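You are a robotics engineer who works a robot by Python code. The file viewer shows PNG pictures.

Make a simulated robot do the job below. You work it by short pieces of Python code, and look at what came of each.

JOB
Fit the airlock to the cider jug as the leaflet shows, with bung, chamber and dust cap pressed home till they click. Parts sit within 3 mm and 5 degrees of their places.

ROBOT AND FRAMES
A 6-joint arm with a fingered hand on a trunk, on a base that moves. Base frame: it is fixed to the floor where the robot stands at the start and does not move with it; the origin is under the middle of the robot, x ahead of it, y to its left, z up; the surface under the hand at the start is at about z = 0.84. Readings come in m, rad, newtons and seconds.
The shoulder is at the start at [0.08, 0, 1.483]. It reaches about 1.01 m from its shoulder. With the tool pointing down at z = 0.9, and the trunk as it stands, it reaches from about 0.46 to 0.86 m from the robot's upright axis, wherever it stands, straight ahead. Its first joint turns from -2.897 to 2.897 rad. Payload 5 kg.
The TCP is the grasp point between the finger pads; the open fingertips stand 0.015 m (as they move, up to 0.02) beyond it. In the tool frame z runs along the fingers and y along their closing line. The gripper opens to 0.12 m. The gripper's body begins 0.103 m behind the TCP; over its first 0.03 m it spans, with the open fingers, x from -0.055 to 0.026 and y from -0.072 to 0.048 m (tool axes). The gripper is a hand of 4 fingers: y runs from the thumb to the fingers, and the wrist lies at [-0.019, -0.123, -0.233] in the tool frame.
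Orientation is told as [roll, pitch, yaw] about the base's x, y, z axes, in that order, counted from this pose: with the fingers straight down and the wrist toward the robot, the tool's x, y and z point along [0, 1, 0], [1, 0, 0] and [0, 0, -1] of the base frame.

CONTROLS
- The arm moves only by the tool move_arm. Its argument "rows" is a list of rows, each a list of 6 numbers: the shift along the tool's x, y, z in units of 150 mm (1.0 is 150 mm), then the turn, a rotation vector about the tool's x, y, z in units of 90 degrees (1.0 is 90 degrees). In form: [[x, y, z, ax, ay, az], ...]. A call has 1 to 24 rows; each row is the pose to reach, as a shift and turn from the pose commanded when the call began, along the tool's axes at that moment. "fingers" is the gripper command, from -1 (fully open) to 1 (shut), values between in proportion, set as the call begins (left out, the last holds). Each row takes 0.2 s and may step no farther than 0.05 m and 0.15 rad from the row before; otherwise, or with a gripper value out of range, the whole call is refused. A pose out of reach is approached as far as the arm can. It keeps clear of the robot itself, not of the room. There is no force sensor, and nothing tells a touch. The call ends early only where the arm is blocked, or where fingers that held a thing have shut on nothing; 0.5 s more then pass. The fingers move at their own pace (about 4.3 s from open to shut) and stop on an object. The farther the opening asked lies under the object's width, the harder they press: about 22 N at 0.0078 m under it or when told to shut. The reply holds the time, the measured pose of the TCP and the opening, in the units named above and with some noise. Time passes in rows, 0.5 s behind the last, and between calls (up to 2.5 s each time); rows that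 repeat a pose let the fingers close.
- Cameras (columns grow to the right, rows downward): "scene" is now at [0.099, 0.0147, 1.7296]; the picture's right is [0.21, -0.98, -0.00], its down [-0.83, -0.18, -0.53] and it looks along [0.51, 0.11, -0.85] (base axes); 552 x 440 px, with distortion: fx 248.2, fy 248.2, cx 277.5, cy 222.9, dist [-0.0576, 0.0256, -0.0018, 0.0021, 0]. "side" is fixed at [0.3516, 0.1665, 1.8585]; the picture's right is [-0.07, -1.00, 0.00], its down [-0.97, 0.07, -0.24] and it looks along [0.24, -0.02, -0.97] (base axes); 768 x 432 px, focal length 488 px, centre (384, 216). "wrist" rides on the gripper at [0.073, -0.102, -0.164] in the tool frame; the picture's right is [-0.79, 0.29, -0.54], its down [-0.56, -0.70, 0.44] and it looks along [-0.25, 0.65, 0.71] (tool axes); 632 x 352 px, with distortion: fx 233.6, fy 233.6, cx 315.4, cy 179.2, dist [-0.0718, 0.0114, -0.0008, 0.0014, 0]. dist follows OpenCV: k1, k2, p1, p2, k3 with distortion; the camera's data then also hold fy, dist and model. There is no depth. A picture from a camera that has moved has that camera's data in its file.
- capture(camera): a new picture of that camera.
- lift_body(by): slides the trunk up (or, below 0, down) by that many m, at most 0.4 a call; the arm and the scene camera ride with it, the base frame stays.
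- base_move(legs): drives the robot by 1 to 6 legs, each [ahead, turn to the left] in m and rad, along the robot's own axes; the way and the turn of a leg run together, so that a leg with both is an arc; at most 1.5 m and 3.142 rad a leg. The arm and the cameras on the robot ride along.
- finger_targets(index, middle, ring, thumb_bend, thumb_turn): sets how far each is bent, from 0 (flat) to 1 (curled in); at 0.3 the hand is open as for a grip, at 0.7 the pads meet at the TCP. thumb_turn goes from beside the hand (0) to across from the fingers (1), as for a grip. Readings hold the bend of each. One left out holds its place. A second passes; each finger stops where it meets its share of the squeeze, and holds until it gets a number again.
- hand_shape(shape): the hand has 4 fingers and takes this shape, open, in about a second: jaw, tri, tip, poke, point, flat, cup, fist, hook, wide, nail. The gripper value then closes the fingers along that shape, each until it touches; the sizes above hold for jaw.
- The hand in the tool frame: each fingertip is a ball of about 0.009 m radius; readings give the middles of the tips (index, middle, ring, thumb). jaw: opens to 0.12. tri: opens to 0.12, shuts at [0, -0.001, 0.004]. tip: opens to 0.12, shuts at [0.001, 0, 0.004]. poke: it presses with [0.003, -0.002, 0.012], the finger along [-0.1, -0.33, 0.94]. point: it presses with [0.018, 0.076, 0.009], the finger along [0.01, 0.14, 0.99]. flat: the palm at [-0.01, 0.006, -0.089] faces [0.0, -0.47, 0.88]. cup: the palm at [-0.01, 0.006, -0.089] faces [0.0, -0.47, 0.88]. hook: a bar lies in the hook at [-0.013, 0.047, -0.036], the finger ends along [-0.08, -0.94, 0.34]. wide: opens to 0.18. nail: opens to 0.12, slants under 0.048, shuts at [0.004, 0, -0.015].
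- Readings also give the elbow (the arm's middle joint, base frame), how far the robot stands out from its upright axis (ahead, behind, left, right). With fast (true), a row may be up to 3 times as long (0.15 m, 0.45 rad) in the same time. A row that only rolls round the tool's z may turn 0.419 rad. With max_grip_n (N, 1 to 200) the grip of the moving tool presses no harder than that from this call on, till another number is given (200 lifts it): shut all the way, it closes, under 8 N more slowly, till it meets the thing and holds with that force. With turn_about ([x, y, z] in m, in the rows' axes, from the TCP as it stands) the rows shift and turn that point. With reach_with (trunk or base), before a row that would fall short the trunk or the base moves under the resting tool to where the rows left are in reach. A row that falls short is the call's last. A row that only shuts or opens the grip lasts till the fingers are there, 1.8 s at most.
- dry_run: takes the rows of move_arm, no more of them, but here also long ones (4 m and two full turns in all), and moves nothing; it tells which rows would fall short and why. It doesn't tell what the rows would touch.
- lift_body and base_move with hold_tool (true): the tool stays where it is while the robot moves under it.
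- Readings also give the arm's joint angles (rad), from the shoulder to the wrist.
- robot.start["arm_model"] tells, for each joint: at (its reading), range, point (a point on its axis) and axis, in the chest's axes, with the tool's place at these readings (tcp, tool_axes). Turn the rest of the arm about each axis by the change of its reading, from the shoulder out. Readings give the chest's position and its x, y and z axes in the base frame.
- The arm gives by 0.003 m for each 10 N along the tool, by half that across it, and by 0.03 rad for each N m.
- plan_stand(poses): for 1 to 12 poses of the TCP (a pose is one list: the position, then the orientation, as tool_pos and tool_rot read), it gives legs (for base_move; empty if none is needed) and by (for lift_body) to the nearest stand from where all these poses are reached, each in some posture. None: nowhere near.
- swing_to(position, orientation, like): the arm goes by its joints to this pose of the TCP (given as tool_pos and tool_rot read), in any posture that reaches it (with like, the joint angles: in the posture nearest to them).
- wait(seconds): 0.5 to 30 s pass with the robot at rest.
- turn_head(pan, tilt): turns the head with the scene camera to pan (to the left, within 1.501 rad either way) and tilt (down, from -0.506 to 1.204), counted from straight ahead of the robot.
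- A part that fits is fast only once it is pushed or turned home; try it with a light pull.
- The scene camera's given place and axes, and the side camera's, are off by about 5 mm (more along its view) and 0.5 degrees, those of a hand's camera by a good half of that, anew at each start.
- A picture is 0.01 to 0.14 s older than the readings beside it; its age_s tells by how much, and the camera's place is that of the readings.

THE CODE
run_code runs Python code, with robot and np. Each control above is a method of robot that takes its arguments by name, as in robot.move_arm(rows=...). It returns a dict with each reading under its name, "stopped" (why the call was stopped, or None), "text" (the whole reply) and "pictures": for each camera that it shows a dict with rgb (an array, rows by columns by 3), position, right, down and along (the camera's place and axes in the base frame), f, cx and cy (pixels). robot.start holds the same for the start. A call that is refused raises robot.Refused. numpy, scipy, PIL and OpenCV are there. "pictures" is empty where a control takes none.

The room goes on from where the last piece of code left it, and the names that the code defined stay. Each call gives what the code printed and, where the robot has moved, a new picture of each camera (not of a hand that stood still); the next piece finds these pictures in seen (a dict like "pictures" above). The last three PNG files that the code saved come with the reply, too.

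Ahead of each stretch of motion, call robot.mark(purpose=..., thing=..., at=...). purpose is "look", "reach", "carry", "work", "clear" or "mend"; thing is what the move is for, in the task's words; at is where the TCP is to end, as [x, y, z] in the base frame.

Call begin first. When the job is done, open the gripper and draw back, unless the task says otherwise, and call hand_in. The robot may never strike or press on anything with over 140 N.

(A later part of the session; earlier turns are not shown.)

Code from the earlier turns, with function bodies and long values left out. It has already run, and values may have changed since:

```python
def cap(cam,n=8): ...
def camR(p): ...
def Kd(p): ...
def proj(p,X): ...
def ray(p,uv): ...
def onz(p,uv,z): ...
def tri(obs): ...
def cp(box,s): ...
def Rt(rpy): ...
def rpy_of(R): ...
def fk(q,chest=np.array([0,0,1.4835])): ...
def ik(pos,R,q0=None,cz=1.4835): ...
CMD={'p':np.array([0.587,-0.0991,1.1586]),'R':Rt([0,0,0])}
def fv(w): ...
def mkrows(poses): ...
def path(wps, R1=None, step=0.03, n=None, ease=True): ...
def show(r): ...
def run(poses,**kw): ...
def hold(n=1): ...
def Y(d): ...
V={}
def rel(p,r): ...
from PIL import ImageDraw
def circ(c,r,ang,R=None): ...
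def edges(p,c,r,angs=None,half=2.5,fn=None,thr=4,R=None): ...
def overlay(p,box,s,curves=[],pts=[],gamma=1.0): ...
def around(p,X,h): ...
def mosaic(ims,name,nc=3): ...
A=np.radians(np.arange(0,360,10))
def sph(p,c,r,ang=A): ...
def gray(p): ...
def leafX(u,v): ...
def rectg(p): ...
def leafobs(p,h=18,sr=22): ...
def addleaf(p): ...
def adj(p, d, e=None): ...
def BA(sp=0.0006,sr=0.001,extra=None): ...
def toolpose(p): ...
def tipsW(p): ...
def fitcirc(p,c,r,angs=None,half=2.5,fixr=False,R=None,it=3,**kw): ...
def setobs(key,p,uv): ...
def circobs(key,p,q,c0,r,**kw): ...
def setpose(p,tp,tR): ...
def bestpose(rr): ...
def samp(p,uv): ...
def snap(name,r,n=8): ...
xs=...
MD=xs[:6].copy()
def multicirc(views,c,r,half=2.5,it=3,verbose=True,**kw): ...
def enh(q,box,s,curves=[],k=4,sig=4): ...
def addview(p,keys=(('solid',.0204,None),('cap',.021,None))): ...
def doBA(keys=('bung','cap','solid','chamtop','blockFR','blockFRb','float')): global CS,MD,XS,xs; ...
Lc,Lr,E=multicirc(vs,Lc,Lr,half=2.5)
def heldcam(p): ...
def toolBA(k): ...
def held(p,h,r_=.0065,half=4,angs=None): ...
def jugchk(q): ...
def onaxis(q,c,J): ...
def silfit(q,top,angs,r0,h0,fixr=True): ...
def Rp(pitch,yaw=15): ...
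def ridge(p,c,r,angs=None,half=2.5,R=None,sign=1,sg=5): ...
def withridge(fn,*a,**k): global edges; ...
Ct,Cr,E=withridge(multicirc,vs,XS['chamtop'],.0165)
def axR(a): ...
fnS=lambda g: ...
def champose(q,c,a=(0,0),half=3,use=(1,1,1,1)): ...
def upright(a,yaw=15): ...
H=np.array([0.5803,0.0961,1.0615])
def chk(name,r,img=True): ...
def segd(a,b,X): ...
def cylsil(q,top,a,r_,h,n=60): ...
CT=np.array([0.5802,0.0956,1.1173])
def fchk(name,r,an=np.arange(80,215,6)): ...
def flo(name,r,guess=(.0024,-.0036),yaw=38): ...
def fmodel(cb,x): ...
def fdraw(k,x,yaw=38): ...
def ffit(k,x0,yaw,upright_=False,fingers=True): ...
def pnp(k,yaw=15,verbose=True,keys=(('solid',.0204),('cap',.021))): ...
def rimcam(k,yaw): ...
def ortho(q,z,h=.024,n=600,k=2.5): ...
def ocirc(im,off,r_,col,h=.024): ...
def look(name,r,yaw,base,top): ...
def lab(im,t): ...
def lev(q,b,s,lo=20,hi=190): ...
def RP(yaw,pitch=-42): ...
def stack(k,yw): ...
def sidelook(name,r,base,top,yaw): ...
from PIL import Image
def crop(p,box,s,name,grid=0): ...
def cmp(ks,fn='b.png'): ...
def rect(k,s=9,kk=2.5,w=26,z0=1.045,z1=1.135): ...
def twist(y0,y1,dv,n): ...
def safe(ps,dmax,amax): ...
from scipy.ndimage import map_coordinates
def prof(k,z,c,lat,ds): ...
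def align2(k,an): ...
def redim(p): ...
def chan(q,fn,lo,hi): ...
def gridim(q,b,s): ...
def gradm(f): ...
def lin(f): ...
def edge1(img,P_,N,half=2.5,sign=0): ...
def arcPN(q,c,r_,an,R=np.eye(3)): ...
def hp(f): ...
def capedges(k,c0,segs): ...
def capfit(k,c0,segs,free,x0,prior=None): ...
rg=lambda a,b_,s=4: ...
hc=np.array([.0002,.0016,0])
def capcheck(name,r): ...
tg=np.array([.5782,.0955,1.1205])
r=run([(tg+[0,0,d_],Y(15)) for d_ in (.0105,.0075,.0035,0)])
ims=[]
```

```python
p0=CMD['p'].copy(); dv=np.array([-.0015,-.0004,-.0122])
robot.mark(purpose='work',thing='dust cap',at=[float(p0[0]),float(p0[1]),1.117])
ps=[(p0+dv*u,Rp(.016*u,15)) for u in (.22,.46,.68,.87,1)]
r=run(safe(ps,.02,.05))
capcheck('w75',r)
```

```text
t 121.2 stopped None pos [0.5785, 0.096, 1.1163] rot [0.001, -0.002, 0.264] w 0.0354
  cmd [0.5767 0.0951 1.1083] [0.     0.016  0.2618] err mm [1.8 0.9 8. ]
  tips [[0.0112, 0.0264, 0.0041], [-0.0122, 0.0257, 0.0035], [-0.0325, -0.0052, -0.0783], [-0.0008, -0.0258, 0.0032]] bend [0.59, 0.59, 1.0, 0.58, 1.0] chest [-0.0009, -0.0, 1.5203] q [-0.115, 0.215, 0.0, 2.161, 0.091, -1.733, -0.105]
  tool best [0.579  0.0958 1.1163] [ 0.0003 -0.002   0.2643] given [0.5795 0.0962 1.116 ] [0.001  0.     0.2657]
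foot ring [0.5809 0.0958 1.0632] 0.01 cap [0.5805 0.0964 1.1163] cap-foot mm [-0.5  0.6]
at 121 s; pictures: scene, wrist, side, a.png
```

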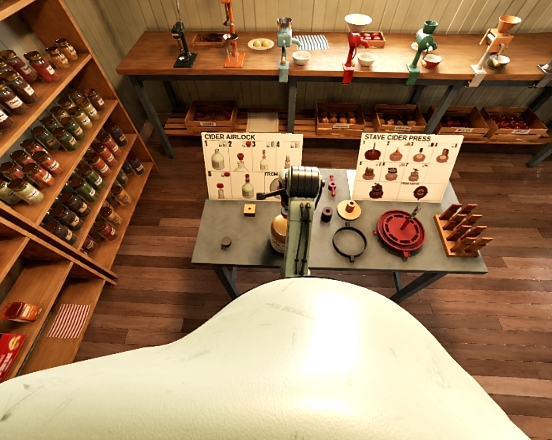

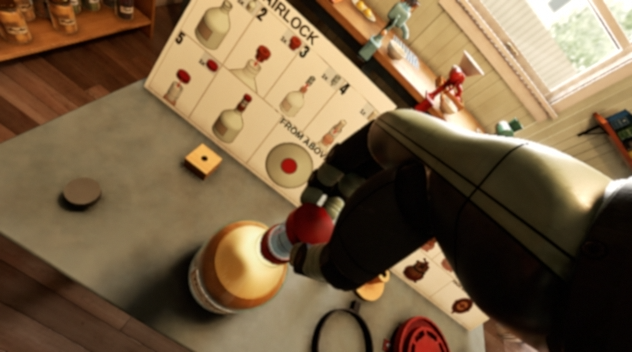

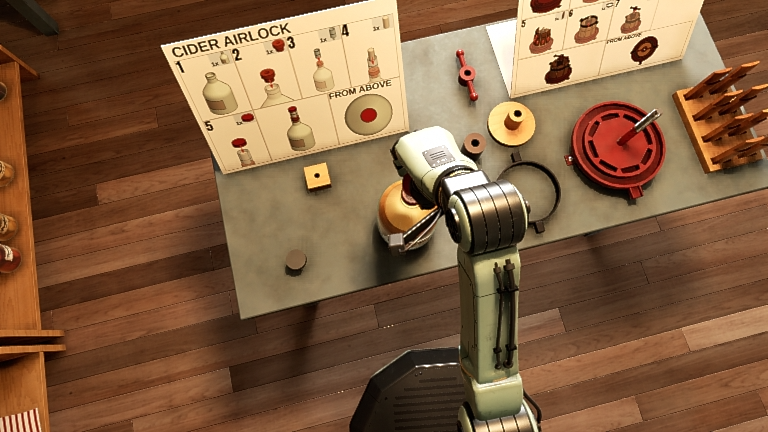

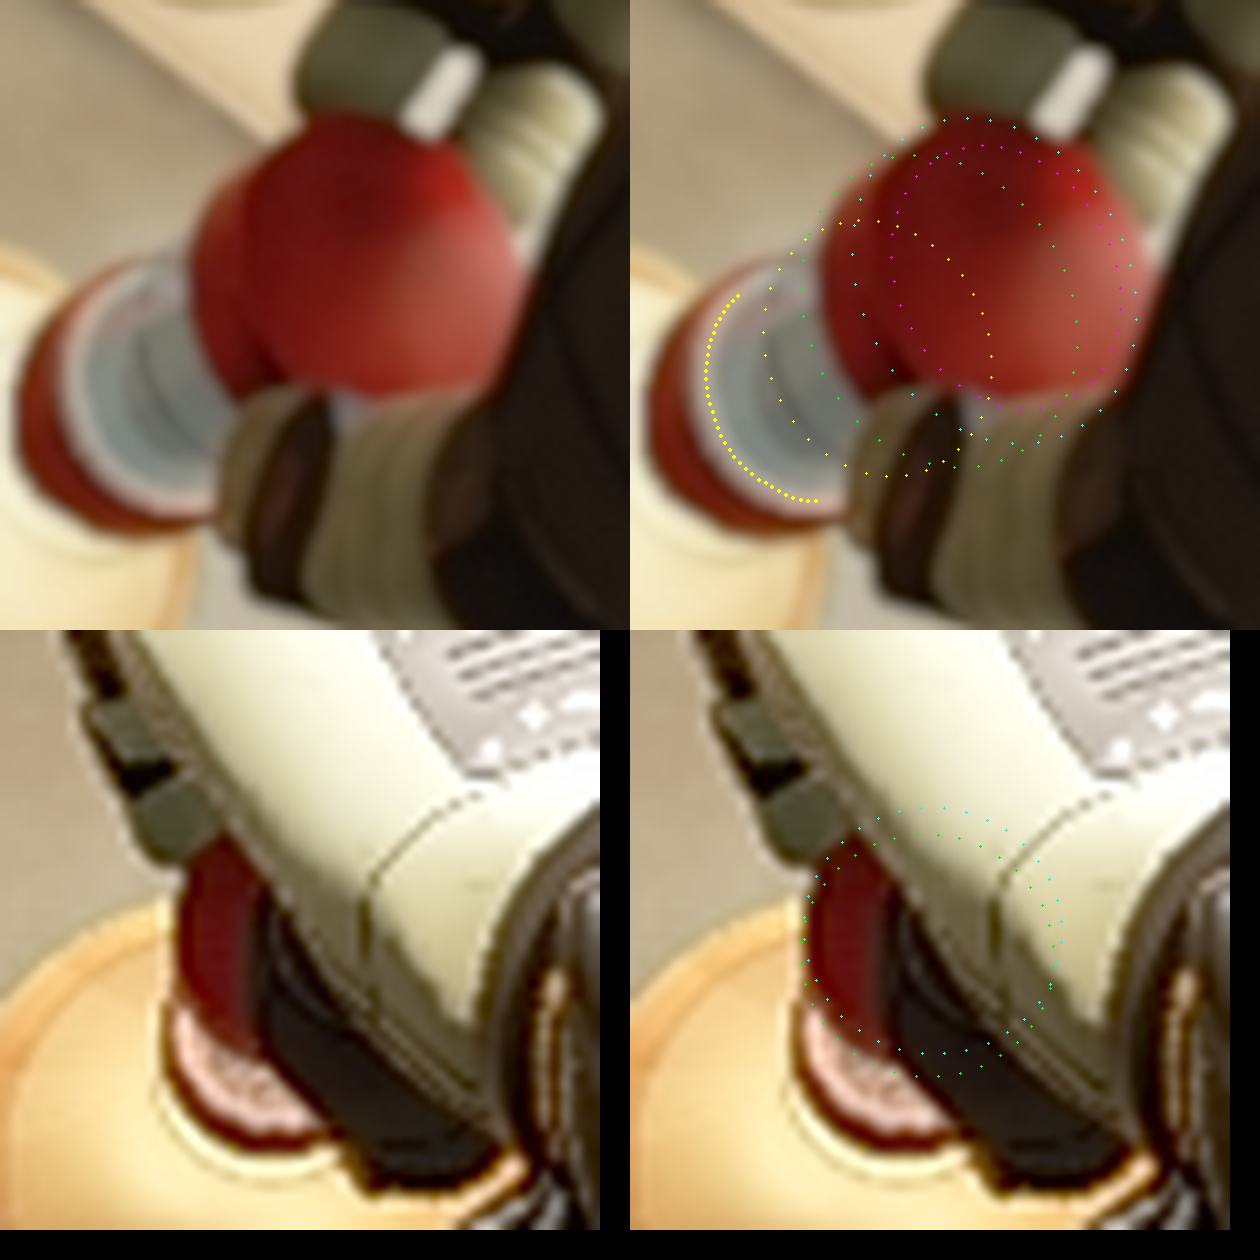

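```python
p0=CMD['p'].copy(); tg=np.array([.5781,.0950,1.1178])
robot.mark(purpose='work',thing='dust cap',at=[.5781,.0950,1.123])
r=run(safe([(p0+(tg-p0)*u,Rp(.016*(1-u),15)) for u in (.35,.72,1)],.02,.05))
capcheck('w76',r)
r=run(safe(hold(2)+[(tg+[0,0,d_],Y(15)) for d_ in (.001,.0022,.0034,.0046)],.02,.05),max_grip_n=2)
capcheck('w77',r)
ims=[]
for k in ('w74','w75','w76','w77'):
    q=adj(V[k],MD)
    c4=withridge(fitcirc,q,np.r_[CT[:2],1.0632],.0168,angs=np.arange(85,225,4),half=2,fixr=True)[0]
    bb=fitcirc(q,H-[0,0,.0146],.0204,angs=np.arange(100,215,5),fixr=True)[0]
    jc=fitcirc(q,Lc,Lr,angs=np.arange(50,220,5),fixr=True)[0]
    ck,_,e_,m_=fitcirc(q,np.r_[CT[:2],1.1065],.0200,angs=np.arange(85,170,4),half=3,fixr=True,fn=lambda g:g[...,1],thr=.3) if False else fitcirc(q,np.r_[CT[:2],1.1065],.0200,angs=np.arange(85,170,4),half=3,fixr=True)
    print(k,'tool z',V[k]['tp'][2].round(4),'skirt',ck[:2],round(m_,2),'ring',c4[:2],'bung',bb[:2],'jug',jc[:2],'skirt-ring',((ck-c4)[:2]*1000).round(1))
    ims.append(overlay(q,around(q,CT-[0,0,.015],45),7,[circ(np.r_[CT[:2],1.1198],.0206,A),circ(np.r_[CT[:2],1.1064],.0206,A)],[e_],gamma=.6))
mosaic(ims,'a.png',2)
```

```text
t 122.1 stopped None pos [0.5779, 0.0949, 1.1175] rot [-0.001, -0.004, 0.267] w 0.0351
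  cmd [0.5781 0.095  1.1178] [0.     0.     0.2618] err mm [-0.2 -0.1 -0.3]
  tips [[0.012, 0.0271, 0.0042], [-0.0128, 0.0266, 0.0045], [-0.0325, -0.0052, -0.0783], [-0.0002, -0.0245, 0.0026]] bend [0.58, 0.59, 1.0, 0.58, 1.0] chest [0.0, 0.001, 1.5199] q [-0.112, 0.211, 0.0, 2.171, 0.094, -1.735, -0.106]
  tool best [0.5778 0.0947 1.1175] [-0.0003 -0.0051  0.2658] given [0.5801 0.0958 1.1178] [ 0.0015 -0.0058  0.266 ]
foot ring [0.5803 0.0954 1.0632] 0.1 cap [0.5793 0.0953 1.1175] cap-foot mm [-1.  -0.1]
t 123.6 stopped None pos [0.5791, 0.0951, 1.1199] rot [0.0, 0.0, 0.262] w 0.0368
  cmd [0.5781 0.095  1.1224] [0.     0.     0.2618] err mm [ 1.   0.1 -2.5]
  tips [[0.0118, 0.028, 0.0052], [-0.0123, 0.0277, 0.0046], [-0.033, -0.0071, -0.0719], [0.0003, -0.0278, 0.0031]] bend [0.57, 0.58, 0.99, 0.58, 1.0] chest [-0.0006, 0.0001, 1.5197] q [-0.115, 0.218, 0.0, 2.171, 0.091, -1.747, -0.103]
  tool best [0.5783 0.0952 1.1197] [ 0.     -0.0004  0.2629] given [0.5806 0.0961 1.1197] [ 0.0005 -0.0001  0.2653]
foot ring [0.5806 0.0955 1.0632] 0.1 cap [0.5798 0.0958 1.1197] cap-foot mm [-0.8  0.3]
w74 tool z 1.1196 skirt [0.5793 0.0957] 0.09 ring [0.5807 0.0951] bung [0.5802 0.0952] jug [0.5793 0.0951] skirt-ring [-1.3  0.7]
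w75 tool z 1.1163 skirt [0.5794 0.0969] 0.06 ring [0.5809 0.0958] bung [0.5805 0.0958] jug [0.5798 0.0959] skirt-ring [-1.5  1.2]
w76 tool z 1.1175 skirt [0.5787 0.0965] 0.02 ring [0.5803 0.0954] bung [0.5798 0.0954] jug [0.579  0.0952] skirt-ring [-1.6  1. ]
w77 tool z 1.1197 skirt [0.579  0.0966] 0.08 ring [0.5806 0.0955] bung [0.5801 0.0955] jug [0.5795 0.0956] skirt-ring [-1.6  1.1]
at 124 s; pictures: scene, wrist, side, a.png
```

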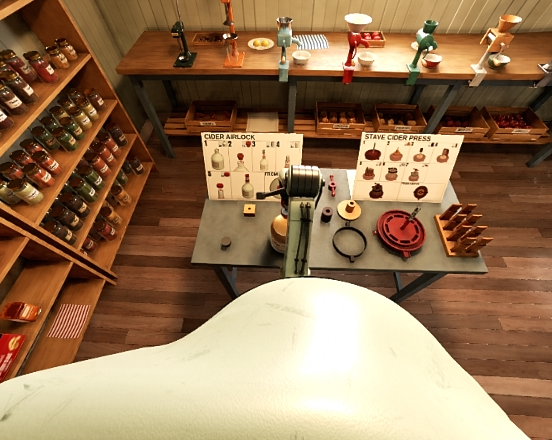

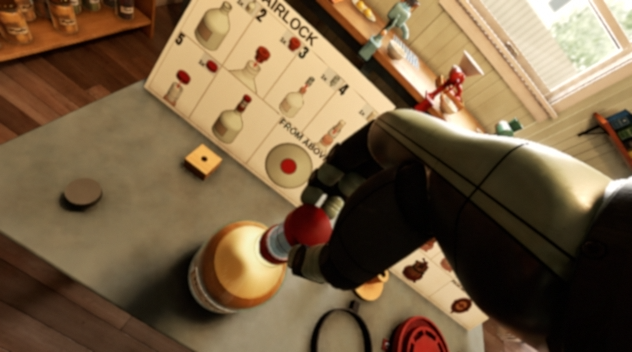

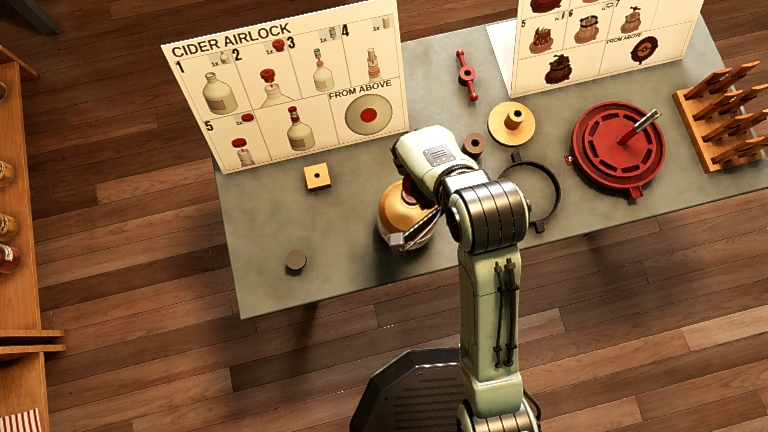

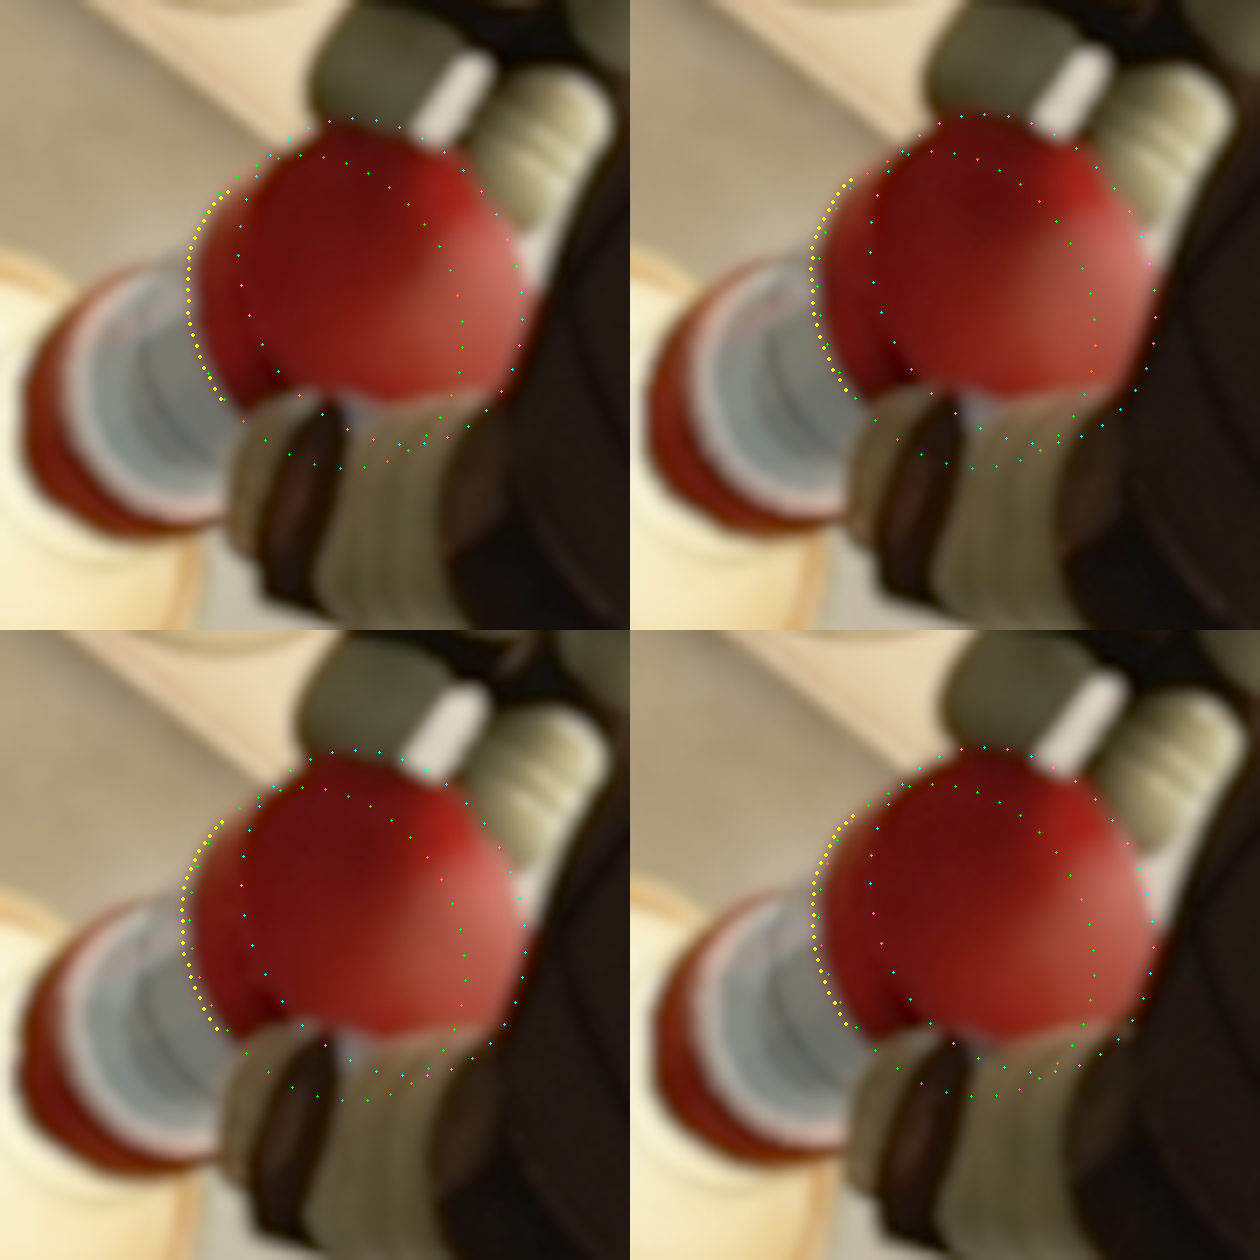

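```python
r=run(safe([(CMD['p']+[0,0,.0016],Y(15))],.02,.05))
capcheck('w78',r)
for k in ('w76','w77','w78'):
    q=adj(V[k],MD)
    c4=withridge(fitcirc,q,np.r_[CT[:2],1.0632],.0168,angs=np.arange(85,225,4),half=2,fixr=True)[0]
    bb=fitcirc(q,H-[0,0,.0146],.0204,angs=np.arange(100,215,5),fixr=True)[0]
    jc=fitcirc(q,Lc,Lr,angs=np.arange(50,220,5),fixr=True)[0]
    ck,_,e_,m_=fitcirc(q,np.r_[CT[:2],1.1065],.0200,angs=np.arange(85,170,4),half=3,fixr=True)
    print(k,'tool z',V[k]['tp'][2].round(4),'skirt',ck[:2],round(m_,2),'ring',c4[:2],'bung',bb[:2],'jug',jc[:2],'skirt-ring',((ck-c4)[:2]*1000).round(1),'ring-bung',((c4-bb)[:2]*1000).round(1),'bung-jug',((bb-jc)[:2]*1000).round(1))
```

```text
t 124.2 stopped None pos [0.5785, 0.096, 1.1213] rot [0.0, 0.002, 0.262] w 0.035
  cmd [0.5781 0.095  1.124 ] [0.     0.     0.2618] err mm [ 0.4  1.  -2.7]
  tips [[0.0118, 0.028, 0.0052], [-0.0113, 0.0277, 0.0061], [-0.0327, -0.0074, -0.0708], [0.0002, -0.0288, 0.004]] bend [0.57, 0.57, 0.98, 0.59, 1.0] chest [-0.0003, -0.0001, 1.5197] q [-0.115, 0.222, 0.0, 2.173, 0.091, -1.754, -0.103]
  tool best [0.578  0.0956 1.1213] [-0.0001  0.0011  0.2631] given [0.5796 0.0952 1.1202] [-0.0006  0.0018  0.2637]
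foot ring [0.5803 0.0961 1.0632] 0.09 cap [0.5795 0.0963 1.1213] cap-foot mm [-0.7  0.2]
w76 tool z 1.1175 skirt [0.5787 0.0965] 0.02 ring [0.5803 0.0954] bung [0.5798 0.0954] jug [0.579  0.0952] skirt-ring [-1.6  1. ] ring-bung [0.5 0.1] bung-jug [0.8 0.1]
w77 tool z 1.1197 skirt [0.579  0.0966] 0.08 ring [0.5806 0.0955] bung [0.5801 0.0955] jug [0.5795 0.0956] skirt-ring [-1.6  1.1] ring-bung [0.5 0. ] bung-jug [ 0.6 -0.1]
w78 tool z 1.1213 skirt [0.5787 0.0972] 0.08 ring [0.5803 0.0961] bung [0.5797 0.0962] jug [0.579  0.0961] skirt-ring [-1.6  1.2] ring-bung [ 0.6 -0.1] bung-jug [0.7 0.1]
at 124 s; pictures: scene, wrist, side, a.png
```

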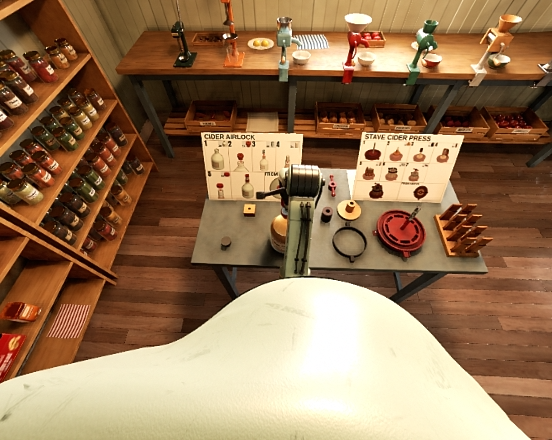

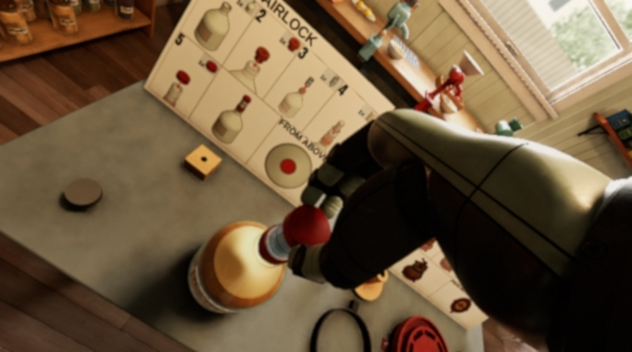

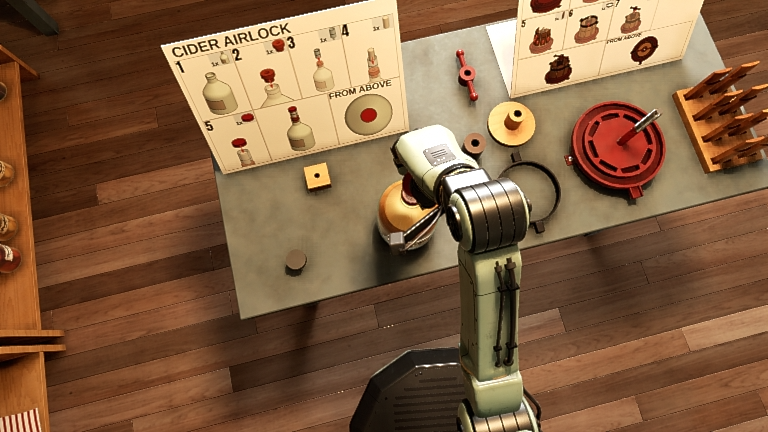

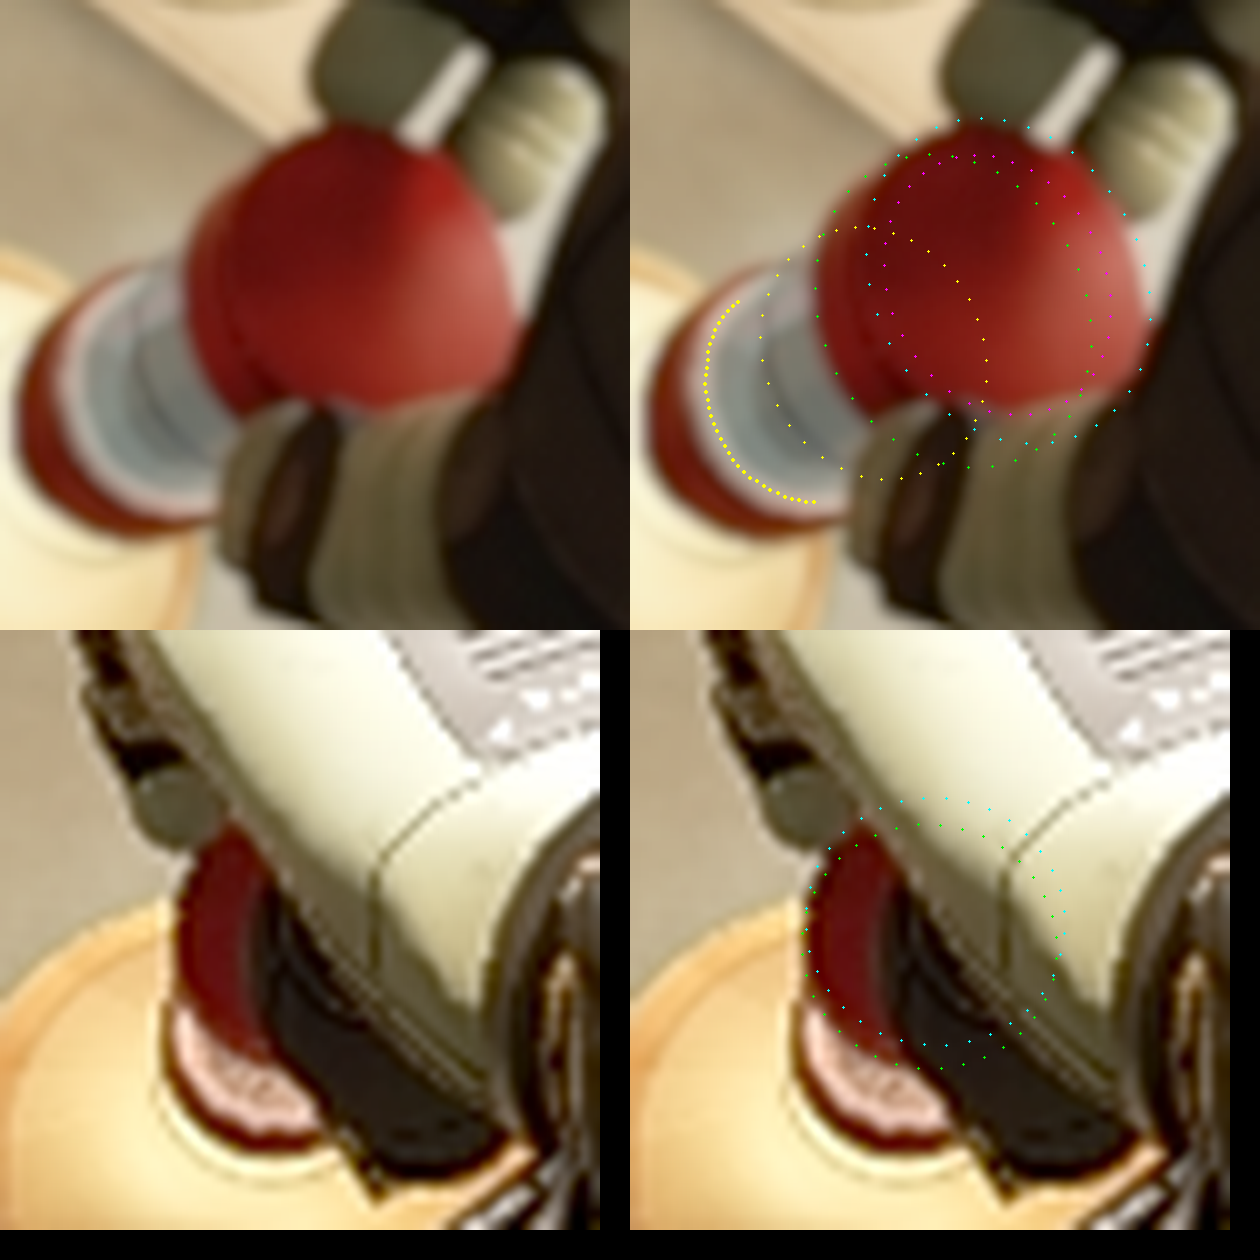

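```python
p0=CMD['p'].copy(); Rk=CMD['R'].copy()
pre=[(p0+[0,0,d_],Rk) for d_ in (-.001,-.001,0,.004,.014,.028)]
CMD['p']=p0+[0,0,.028]; ps=path([[.572,.088,1.175],[.52,.02,1.18]],RP(15,-32),n=8); CMD['p']=p0
d_=robot.dry_run(rows=mkrows(pre+ps)); print(d_['text'])
if d_['text'].startswith('every row'):
    robot.mark(purpose='clear',thing='dust cap',at=[.52,.02,1.18])
    r=run(safe(pre+ps,.2,.7),fingers=-1,max_grip_n=200)
    p=snap('w79',r,48); q=adj(p,MD); s=cap('side',24); SA=adj(s,xs[6:12]); p['side']=SA
    c_s,r_s,e_s,m_s=fitcirc(SA,np.r_[CT[:2],1.1195],.0206,half=3,angs=np.arange(-100,100,5)); print('cap side',c_s,r_s,m_s)
    mosaic([overlay(q,around(q,CT-[0,0,.03],50),8,gamma=.8),rect('w79',kk=1.5),overlay(SA,around(SA,CT-[0,0,.05],45),8,[circ(np.r_[CT[:2],1.1195],.0206,A)])],'a.png',3)
```

```text
every row is in reach
fingertips at the last pose, as now bent (base frame): [[0.542, 0.037, 1.19], [0.548, 0.016, 1.189], [0.486, -0.023, 1.236], [0.499, 0.014, 1.161]]
t 127.5 stopped None pos [0.5169, 0.0197, 1.18] rot [0.001, -0.562, 0.263] w 0.1196
  cmd [0.52 0.02 1.18] [ 0.     -0.5585  0.2618] err mm [-3.1 -0.3  0. ]
  tips [[0.0121, 0.0685, 0.0038], [-0.011, 0.0694, 0.0053], [-0.0335, -0.0086, -0.0654], [-0.0005, -0.0696, 0.0021]] bend [0.3, 0.3, 0.95, 0.3, 0.97] chest [-0.0004, -0.0005, 1.5206] q [0.255, -0.218, 0.0, 2.513, 0.522, -1.189, -0.41]
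  tool best [0.5173 0.0199 1.1796] [ 0.0011 -0.5617  0.2625] given [0.5197 0.0201 1.1799] [-0.0005 -0.5628  0.264 ]
cap side [0.5811 0.096  1.1195] 0.020352875242801317 0.1672730555787906
w79 view dir 11.7 right [ 0.2  -0.98  0.  ] dist 0.252 cam z 1.2635
at 127 s; pictures: scene, wrist, side
```

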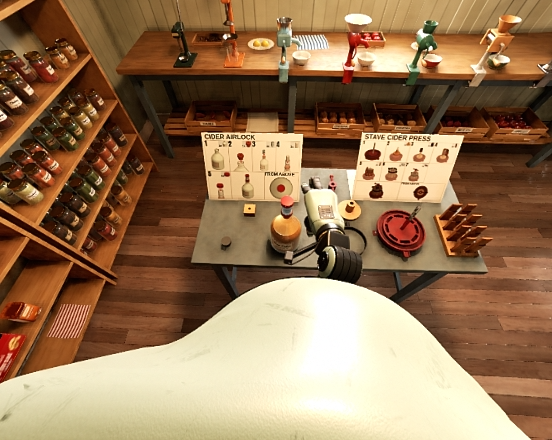

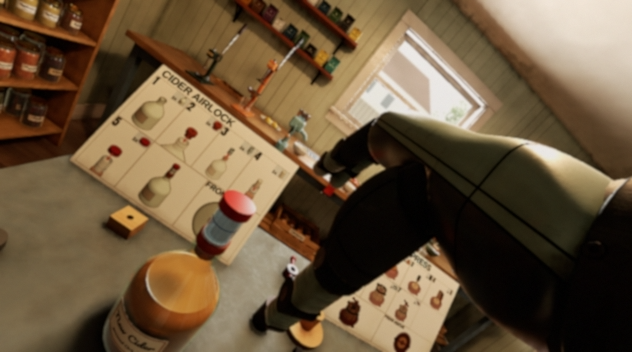

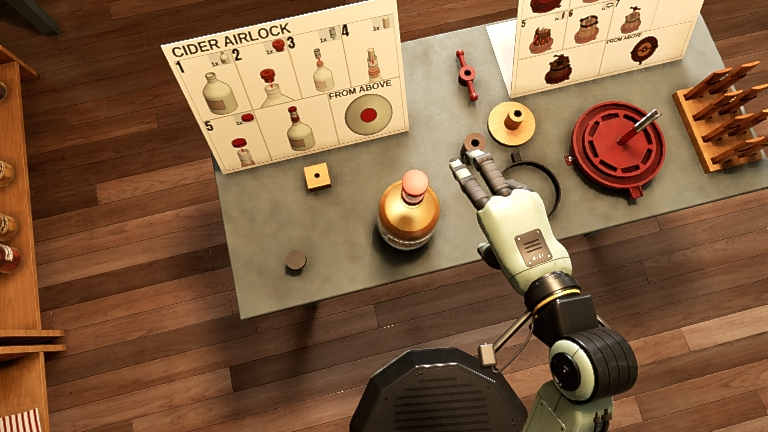

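```python
snap('w79',r,100); q=adj(V['w79'],MD)
c3,rr3,e3,m3=withridge(fitcirc,q,np.r_[CT[:2],1.0635],.0168,angs=np.arange(110,275,5),half=2,fixr=True)
c2,rr,e2,m2=fitcirc(q,np.r_[c3[:2]+[0.0005,-.0018],1.0635],.0114,angs=np.arange(105,280,5),half=1.5,fixr=True,fn=lambda g:g.sum(-1),thr=.3)
print('ring',c3,m3,'float - ring mm',(c2-c3)[:2]*1000,m2)
cw,rw,ew,mw=fitcirc(q,np.r_[CT[:2],1.1195],.0206,half=2.5); print('cap wrist',cw,rw,mw)
i1=overlay(q,around(q,CT-[0,0,.03],45),9,gamma=.8); i2=rect('w79',kk=1.5)
W=Image.new('RGB',(i1.width+i2.width,810)); W.paste(i1,(0,0)); W.paste(i2,(i1.width,0)); W.save('a.png')
mosaic([overlay(SA,around(SA,CT-[0,0,.05],40),7.5,[circ(np.r_[CT[:2],1.1195],.0206,A)]),ocirc(ocirc(ortho(q,1.0635,k=4),(c2-CT)[:2],.0114,'cyan'),(c3-CT)[:2],.0168,'yellow')],'b.png',2)
a0=robot.start['pictures']['side']['rgb']
Image.fromarray(np.vstack([a0,SA['rgb']])).resize((1152,1296),Image.LANCZOS).save('c.png')
```

```text
tool best [0.5173 0.0199 1.1796] [ 0.0011 -0.5617  0.2625] given [0.5197 0.0201 1.1799] [-0.0005 -0.5628  0.264 ]
ring [0.579  0.0952 1.0635] 0.12547321442754958 float - ring mm [-2.0651 -3.1294] 0.2452122246161415
cap wrist [0.5789 0.095  1.1195] 0.020612113810059448 0.2029839205570927
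w79 view dir 11.7 right [ 0.2  -0.98  0.  ] dist 0.252 cam z 1.2635
at 127 s; pictures: a.png, b.png, c.png
```

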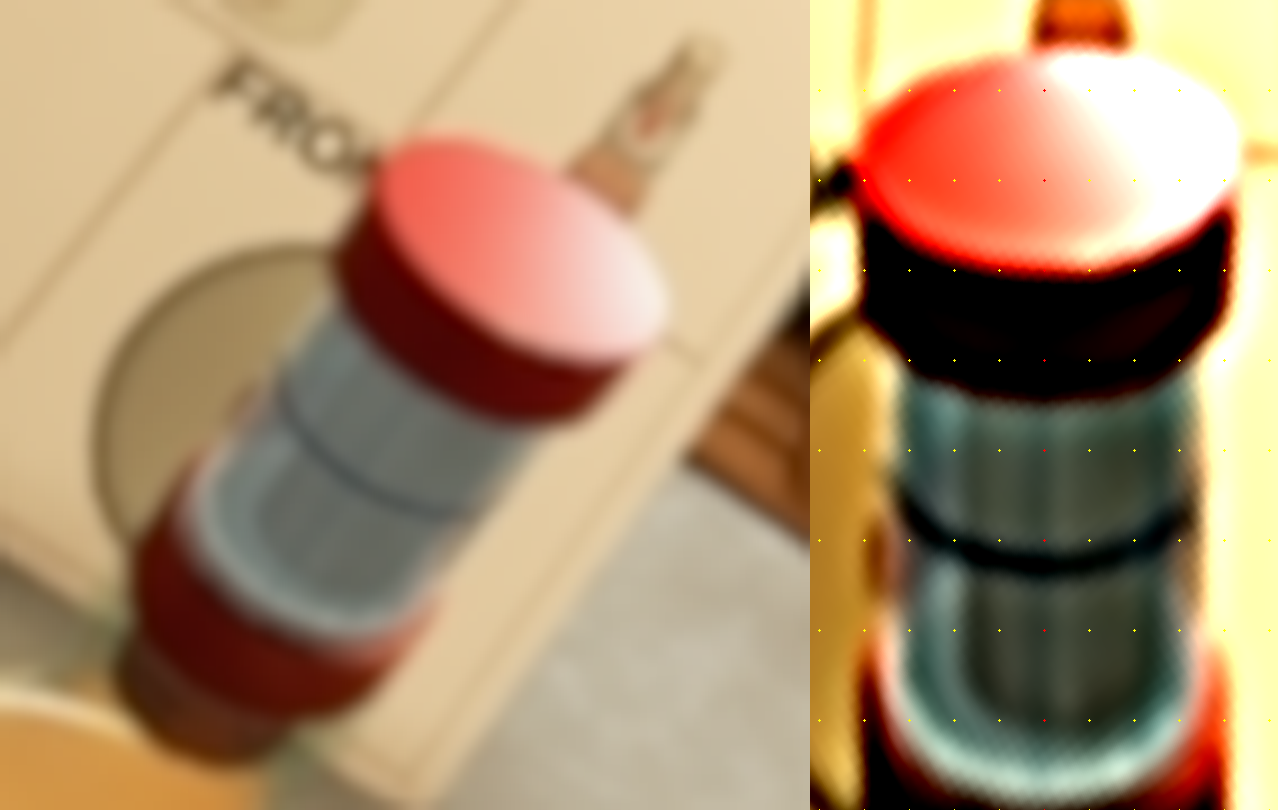

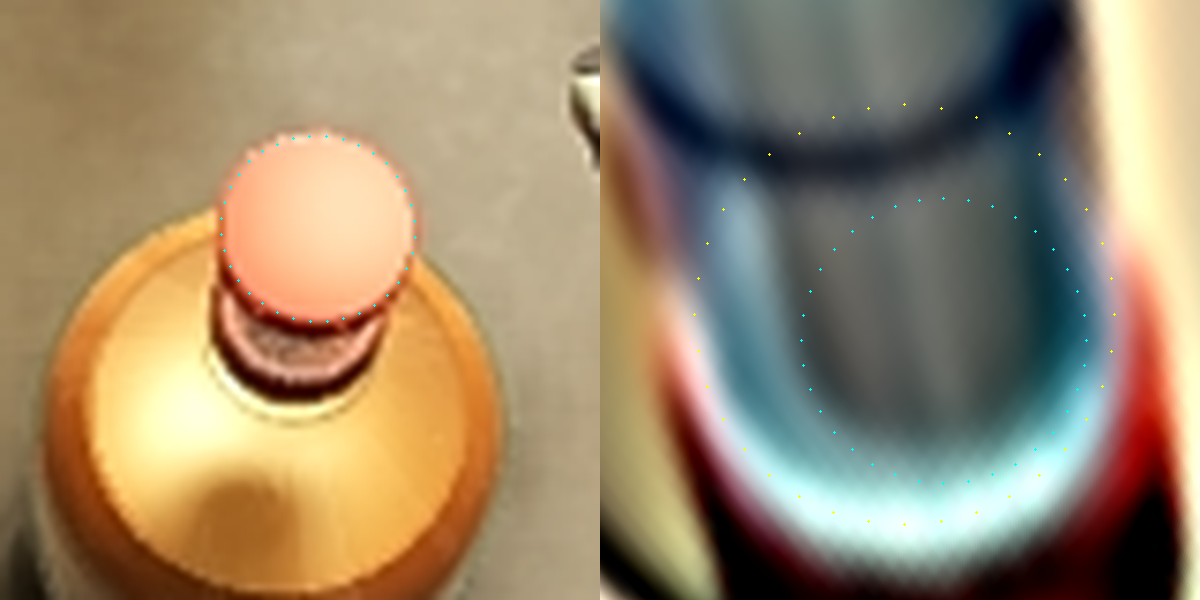

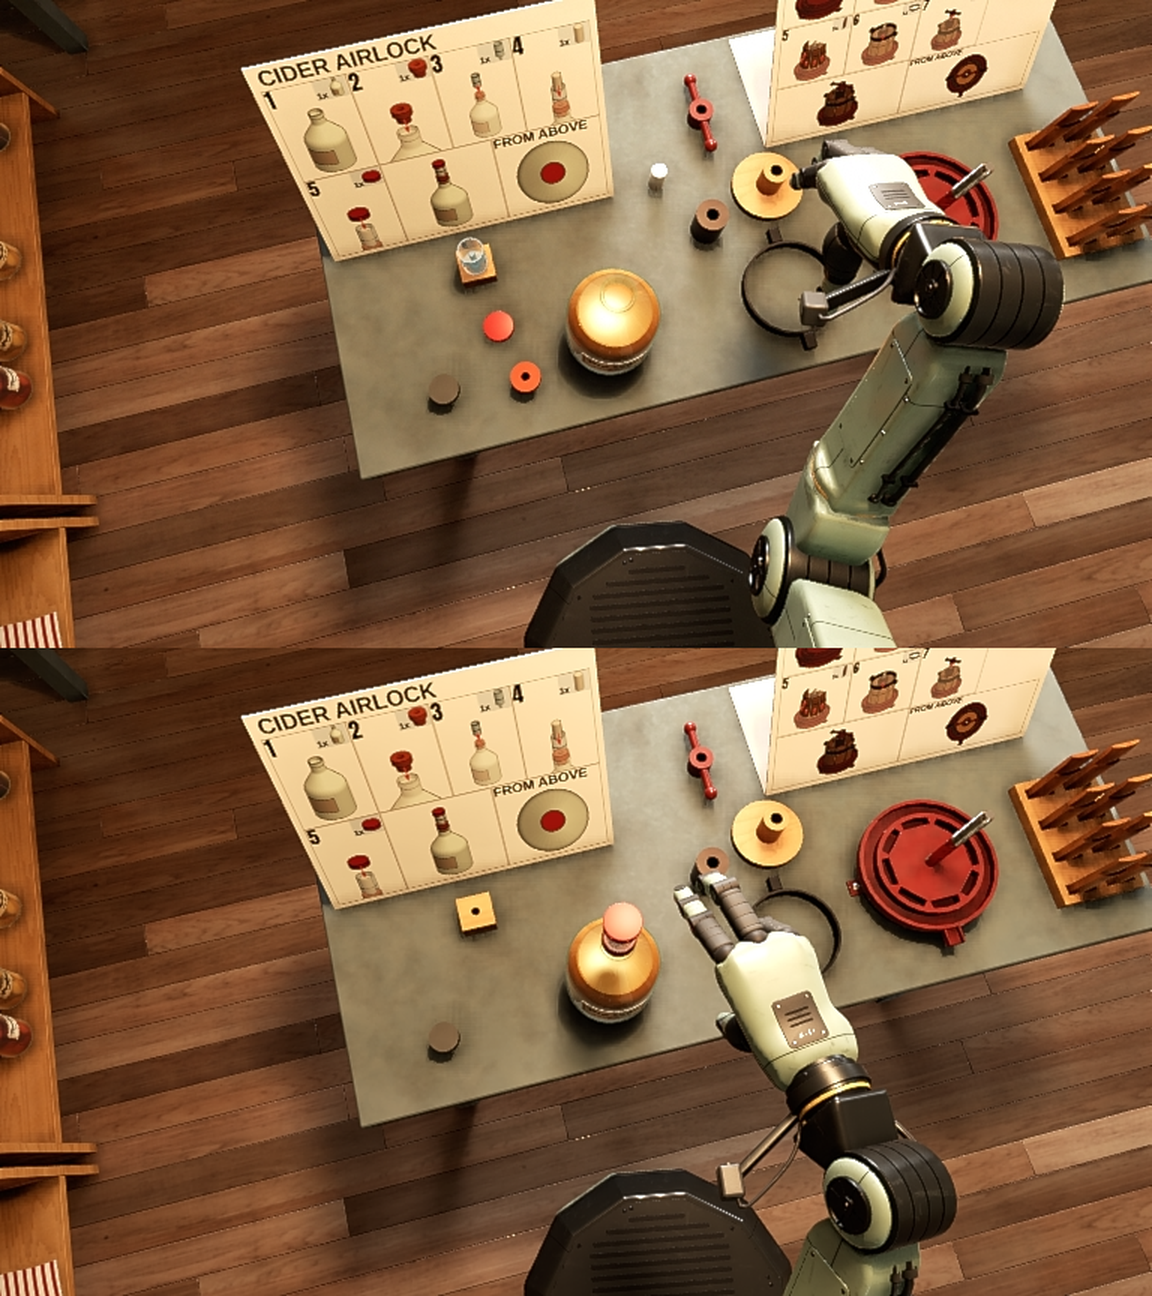

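```python
def radial(k,angs,ringangs):
    q=adj(V[k],MD); c=withridge(fitcirc,q,np.r_[CT[:2],1.0635],.0168,angs=ringangs,half=2,fixr=True)[0]
    rs=np.arange(.004,.020,.0001); out=[]
    for a_ in angs:
        v=0
        for da in (-8,-4,0,4,8):
            t=np.radians(a_+da); uv=proj(q,c+rs[:,None]*np.array([np.cos(t),np.sin(t),0]))-.5
            v=v+map_coordinates(q['f32'][...,1:].mean(-1),[uv[:,1],uv[:,0]],order=3)/5
        out.append(v)
    return rs,out,c,q
angs=(110,145,180,215)
im=Image.new('RGB',(1280,800),'white'); dr=ImageDraw.Draw(im); ims=[]
for k,col,ra in (('w68','green',np.arange(85,255,5)),('w79','red',np.arange(110,275,5)),('w65','blue',np.arange(90,260,5))):
    rs,out,c,q=radial(k,angs,ra)
    for j,v in enumerate(out):
        ox,oy=(j%2)*640,(j//2)*400
        dr.line([(ox+(x_*1000-4)*40,oy+350-(y_-v[:25].mean())*5) for x_,y_ in zip(rs,v)],fill=col,width=2); dr.text((ox+5,oy+20),'angle %d'%angs[j],fill='black')
        for x_ in range(4,20,2): dr.text((ox+(x_-4)*40,oy+385),'|%d'%x_,fill='black')
im.save('a.png')
for k,ra in (('w68',np.arange(85,255,5)),('w78',np.arange(85,225,4)),('w79',np.arange(110,275,5))):
    rs,out,c,q=radial(k,angs,ra); g=(c-CT)[:2]
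    ims.append(ocirc(ocirc(ortho(q,1.0635,k=4),g+[.0003,-.0018],.0114,'cyan'),g,.0168,'yellow').resize((480,480)))
mosaic(ims,'b.png',3)
```

```text
at 127 s; pictures: a.png, b.png
```

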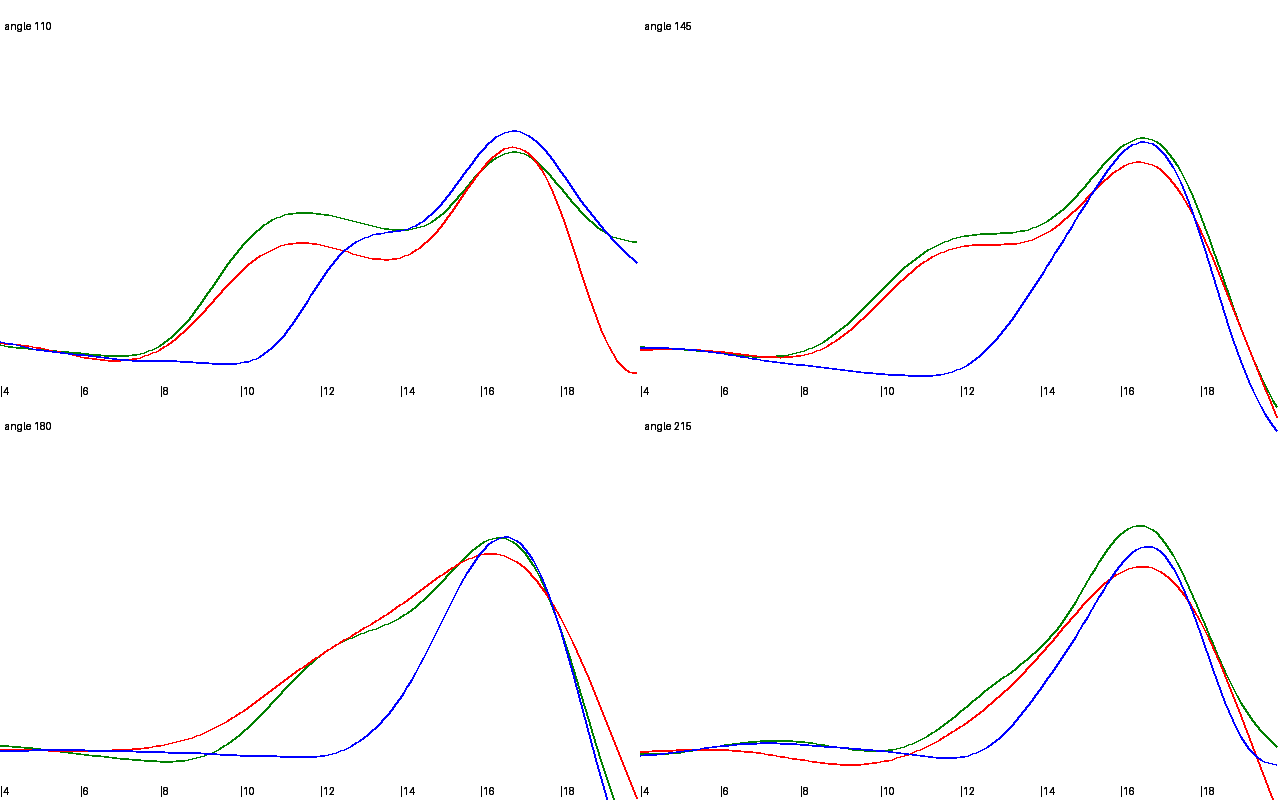

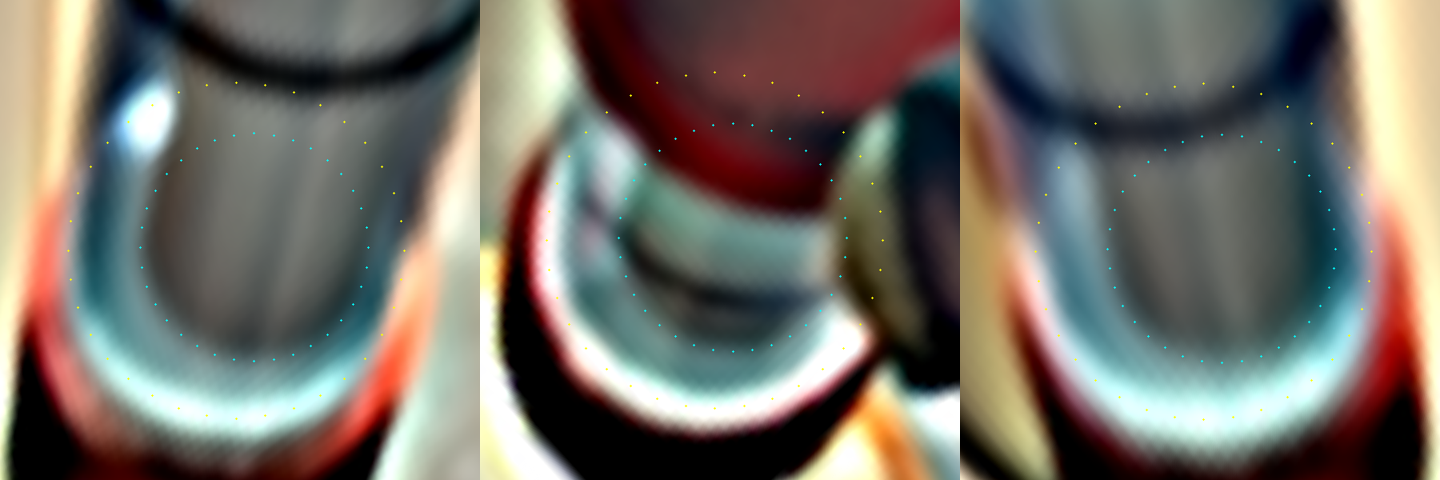

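Request:
hand_in()

```text
Handed in.
```

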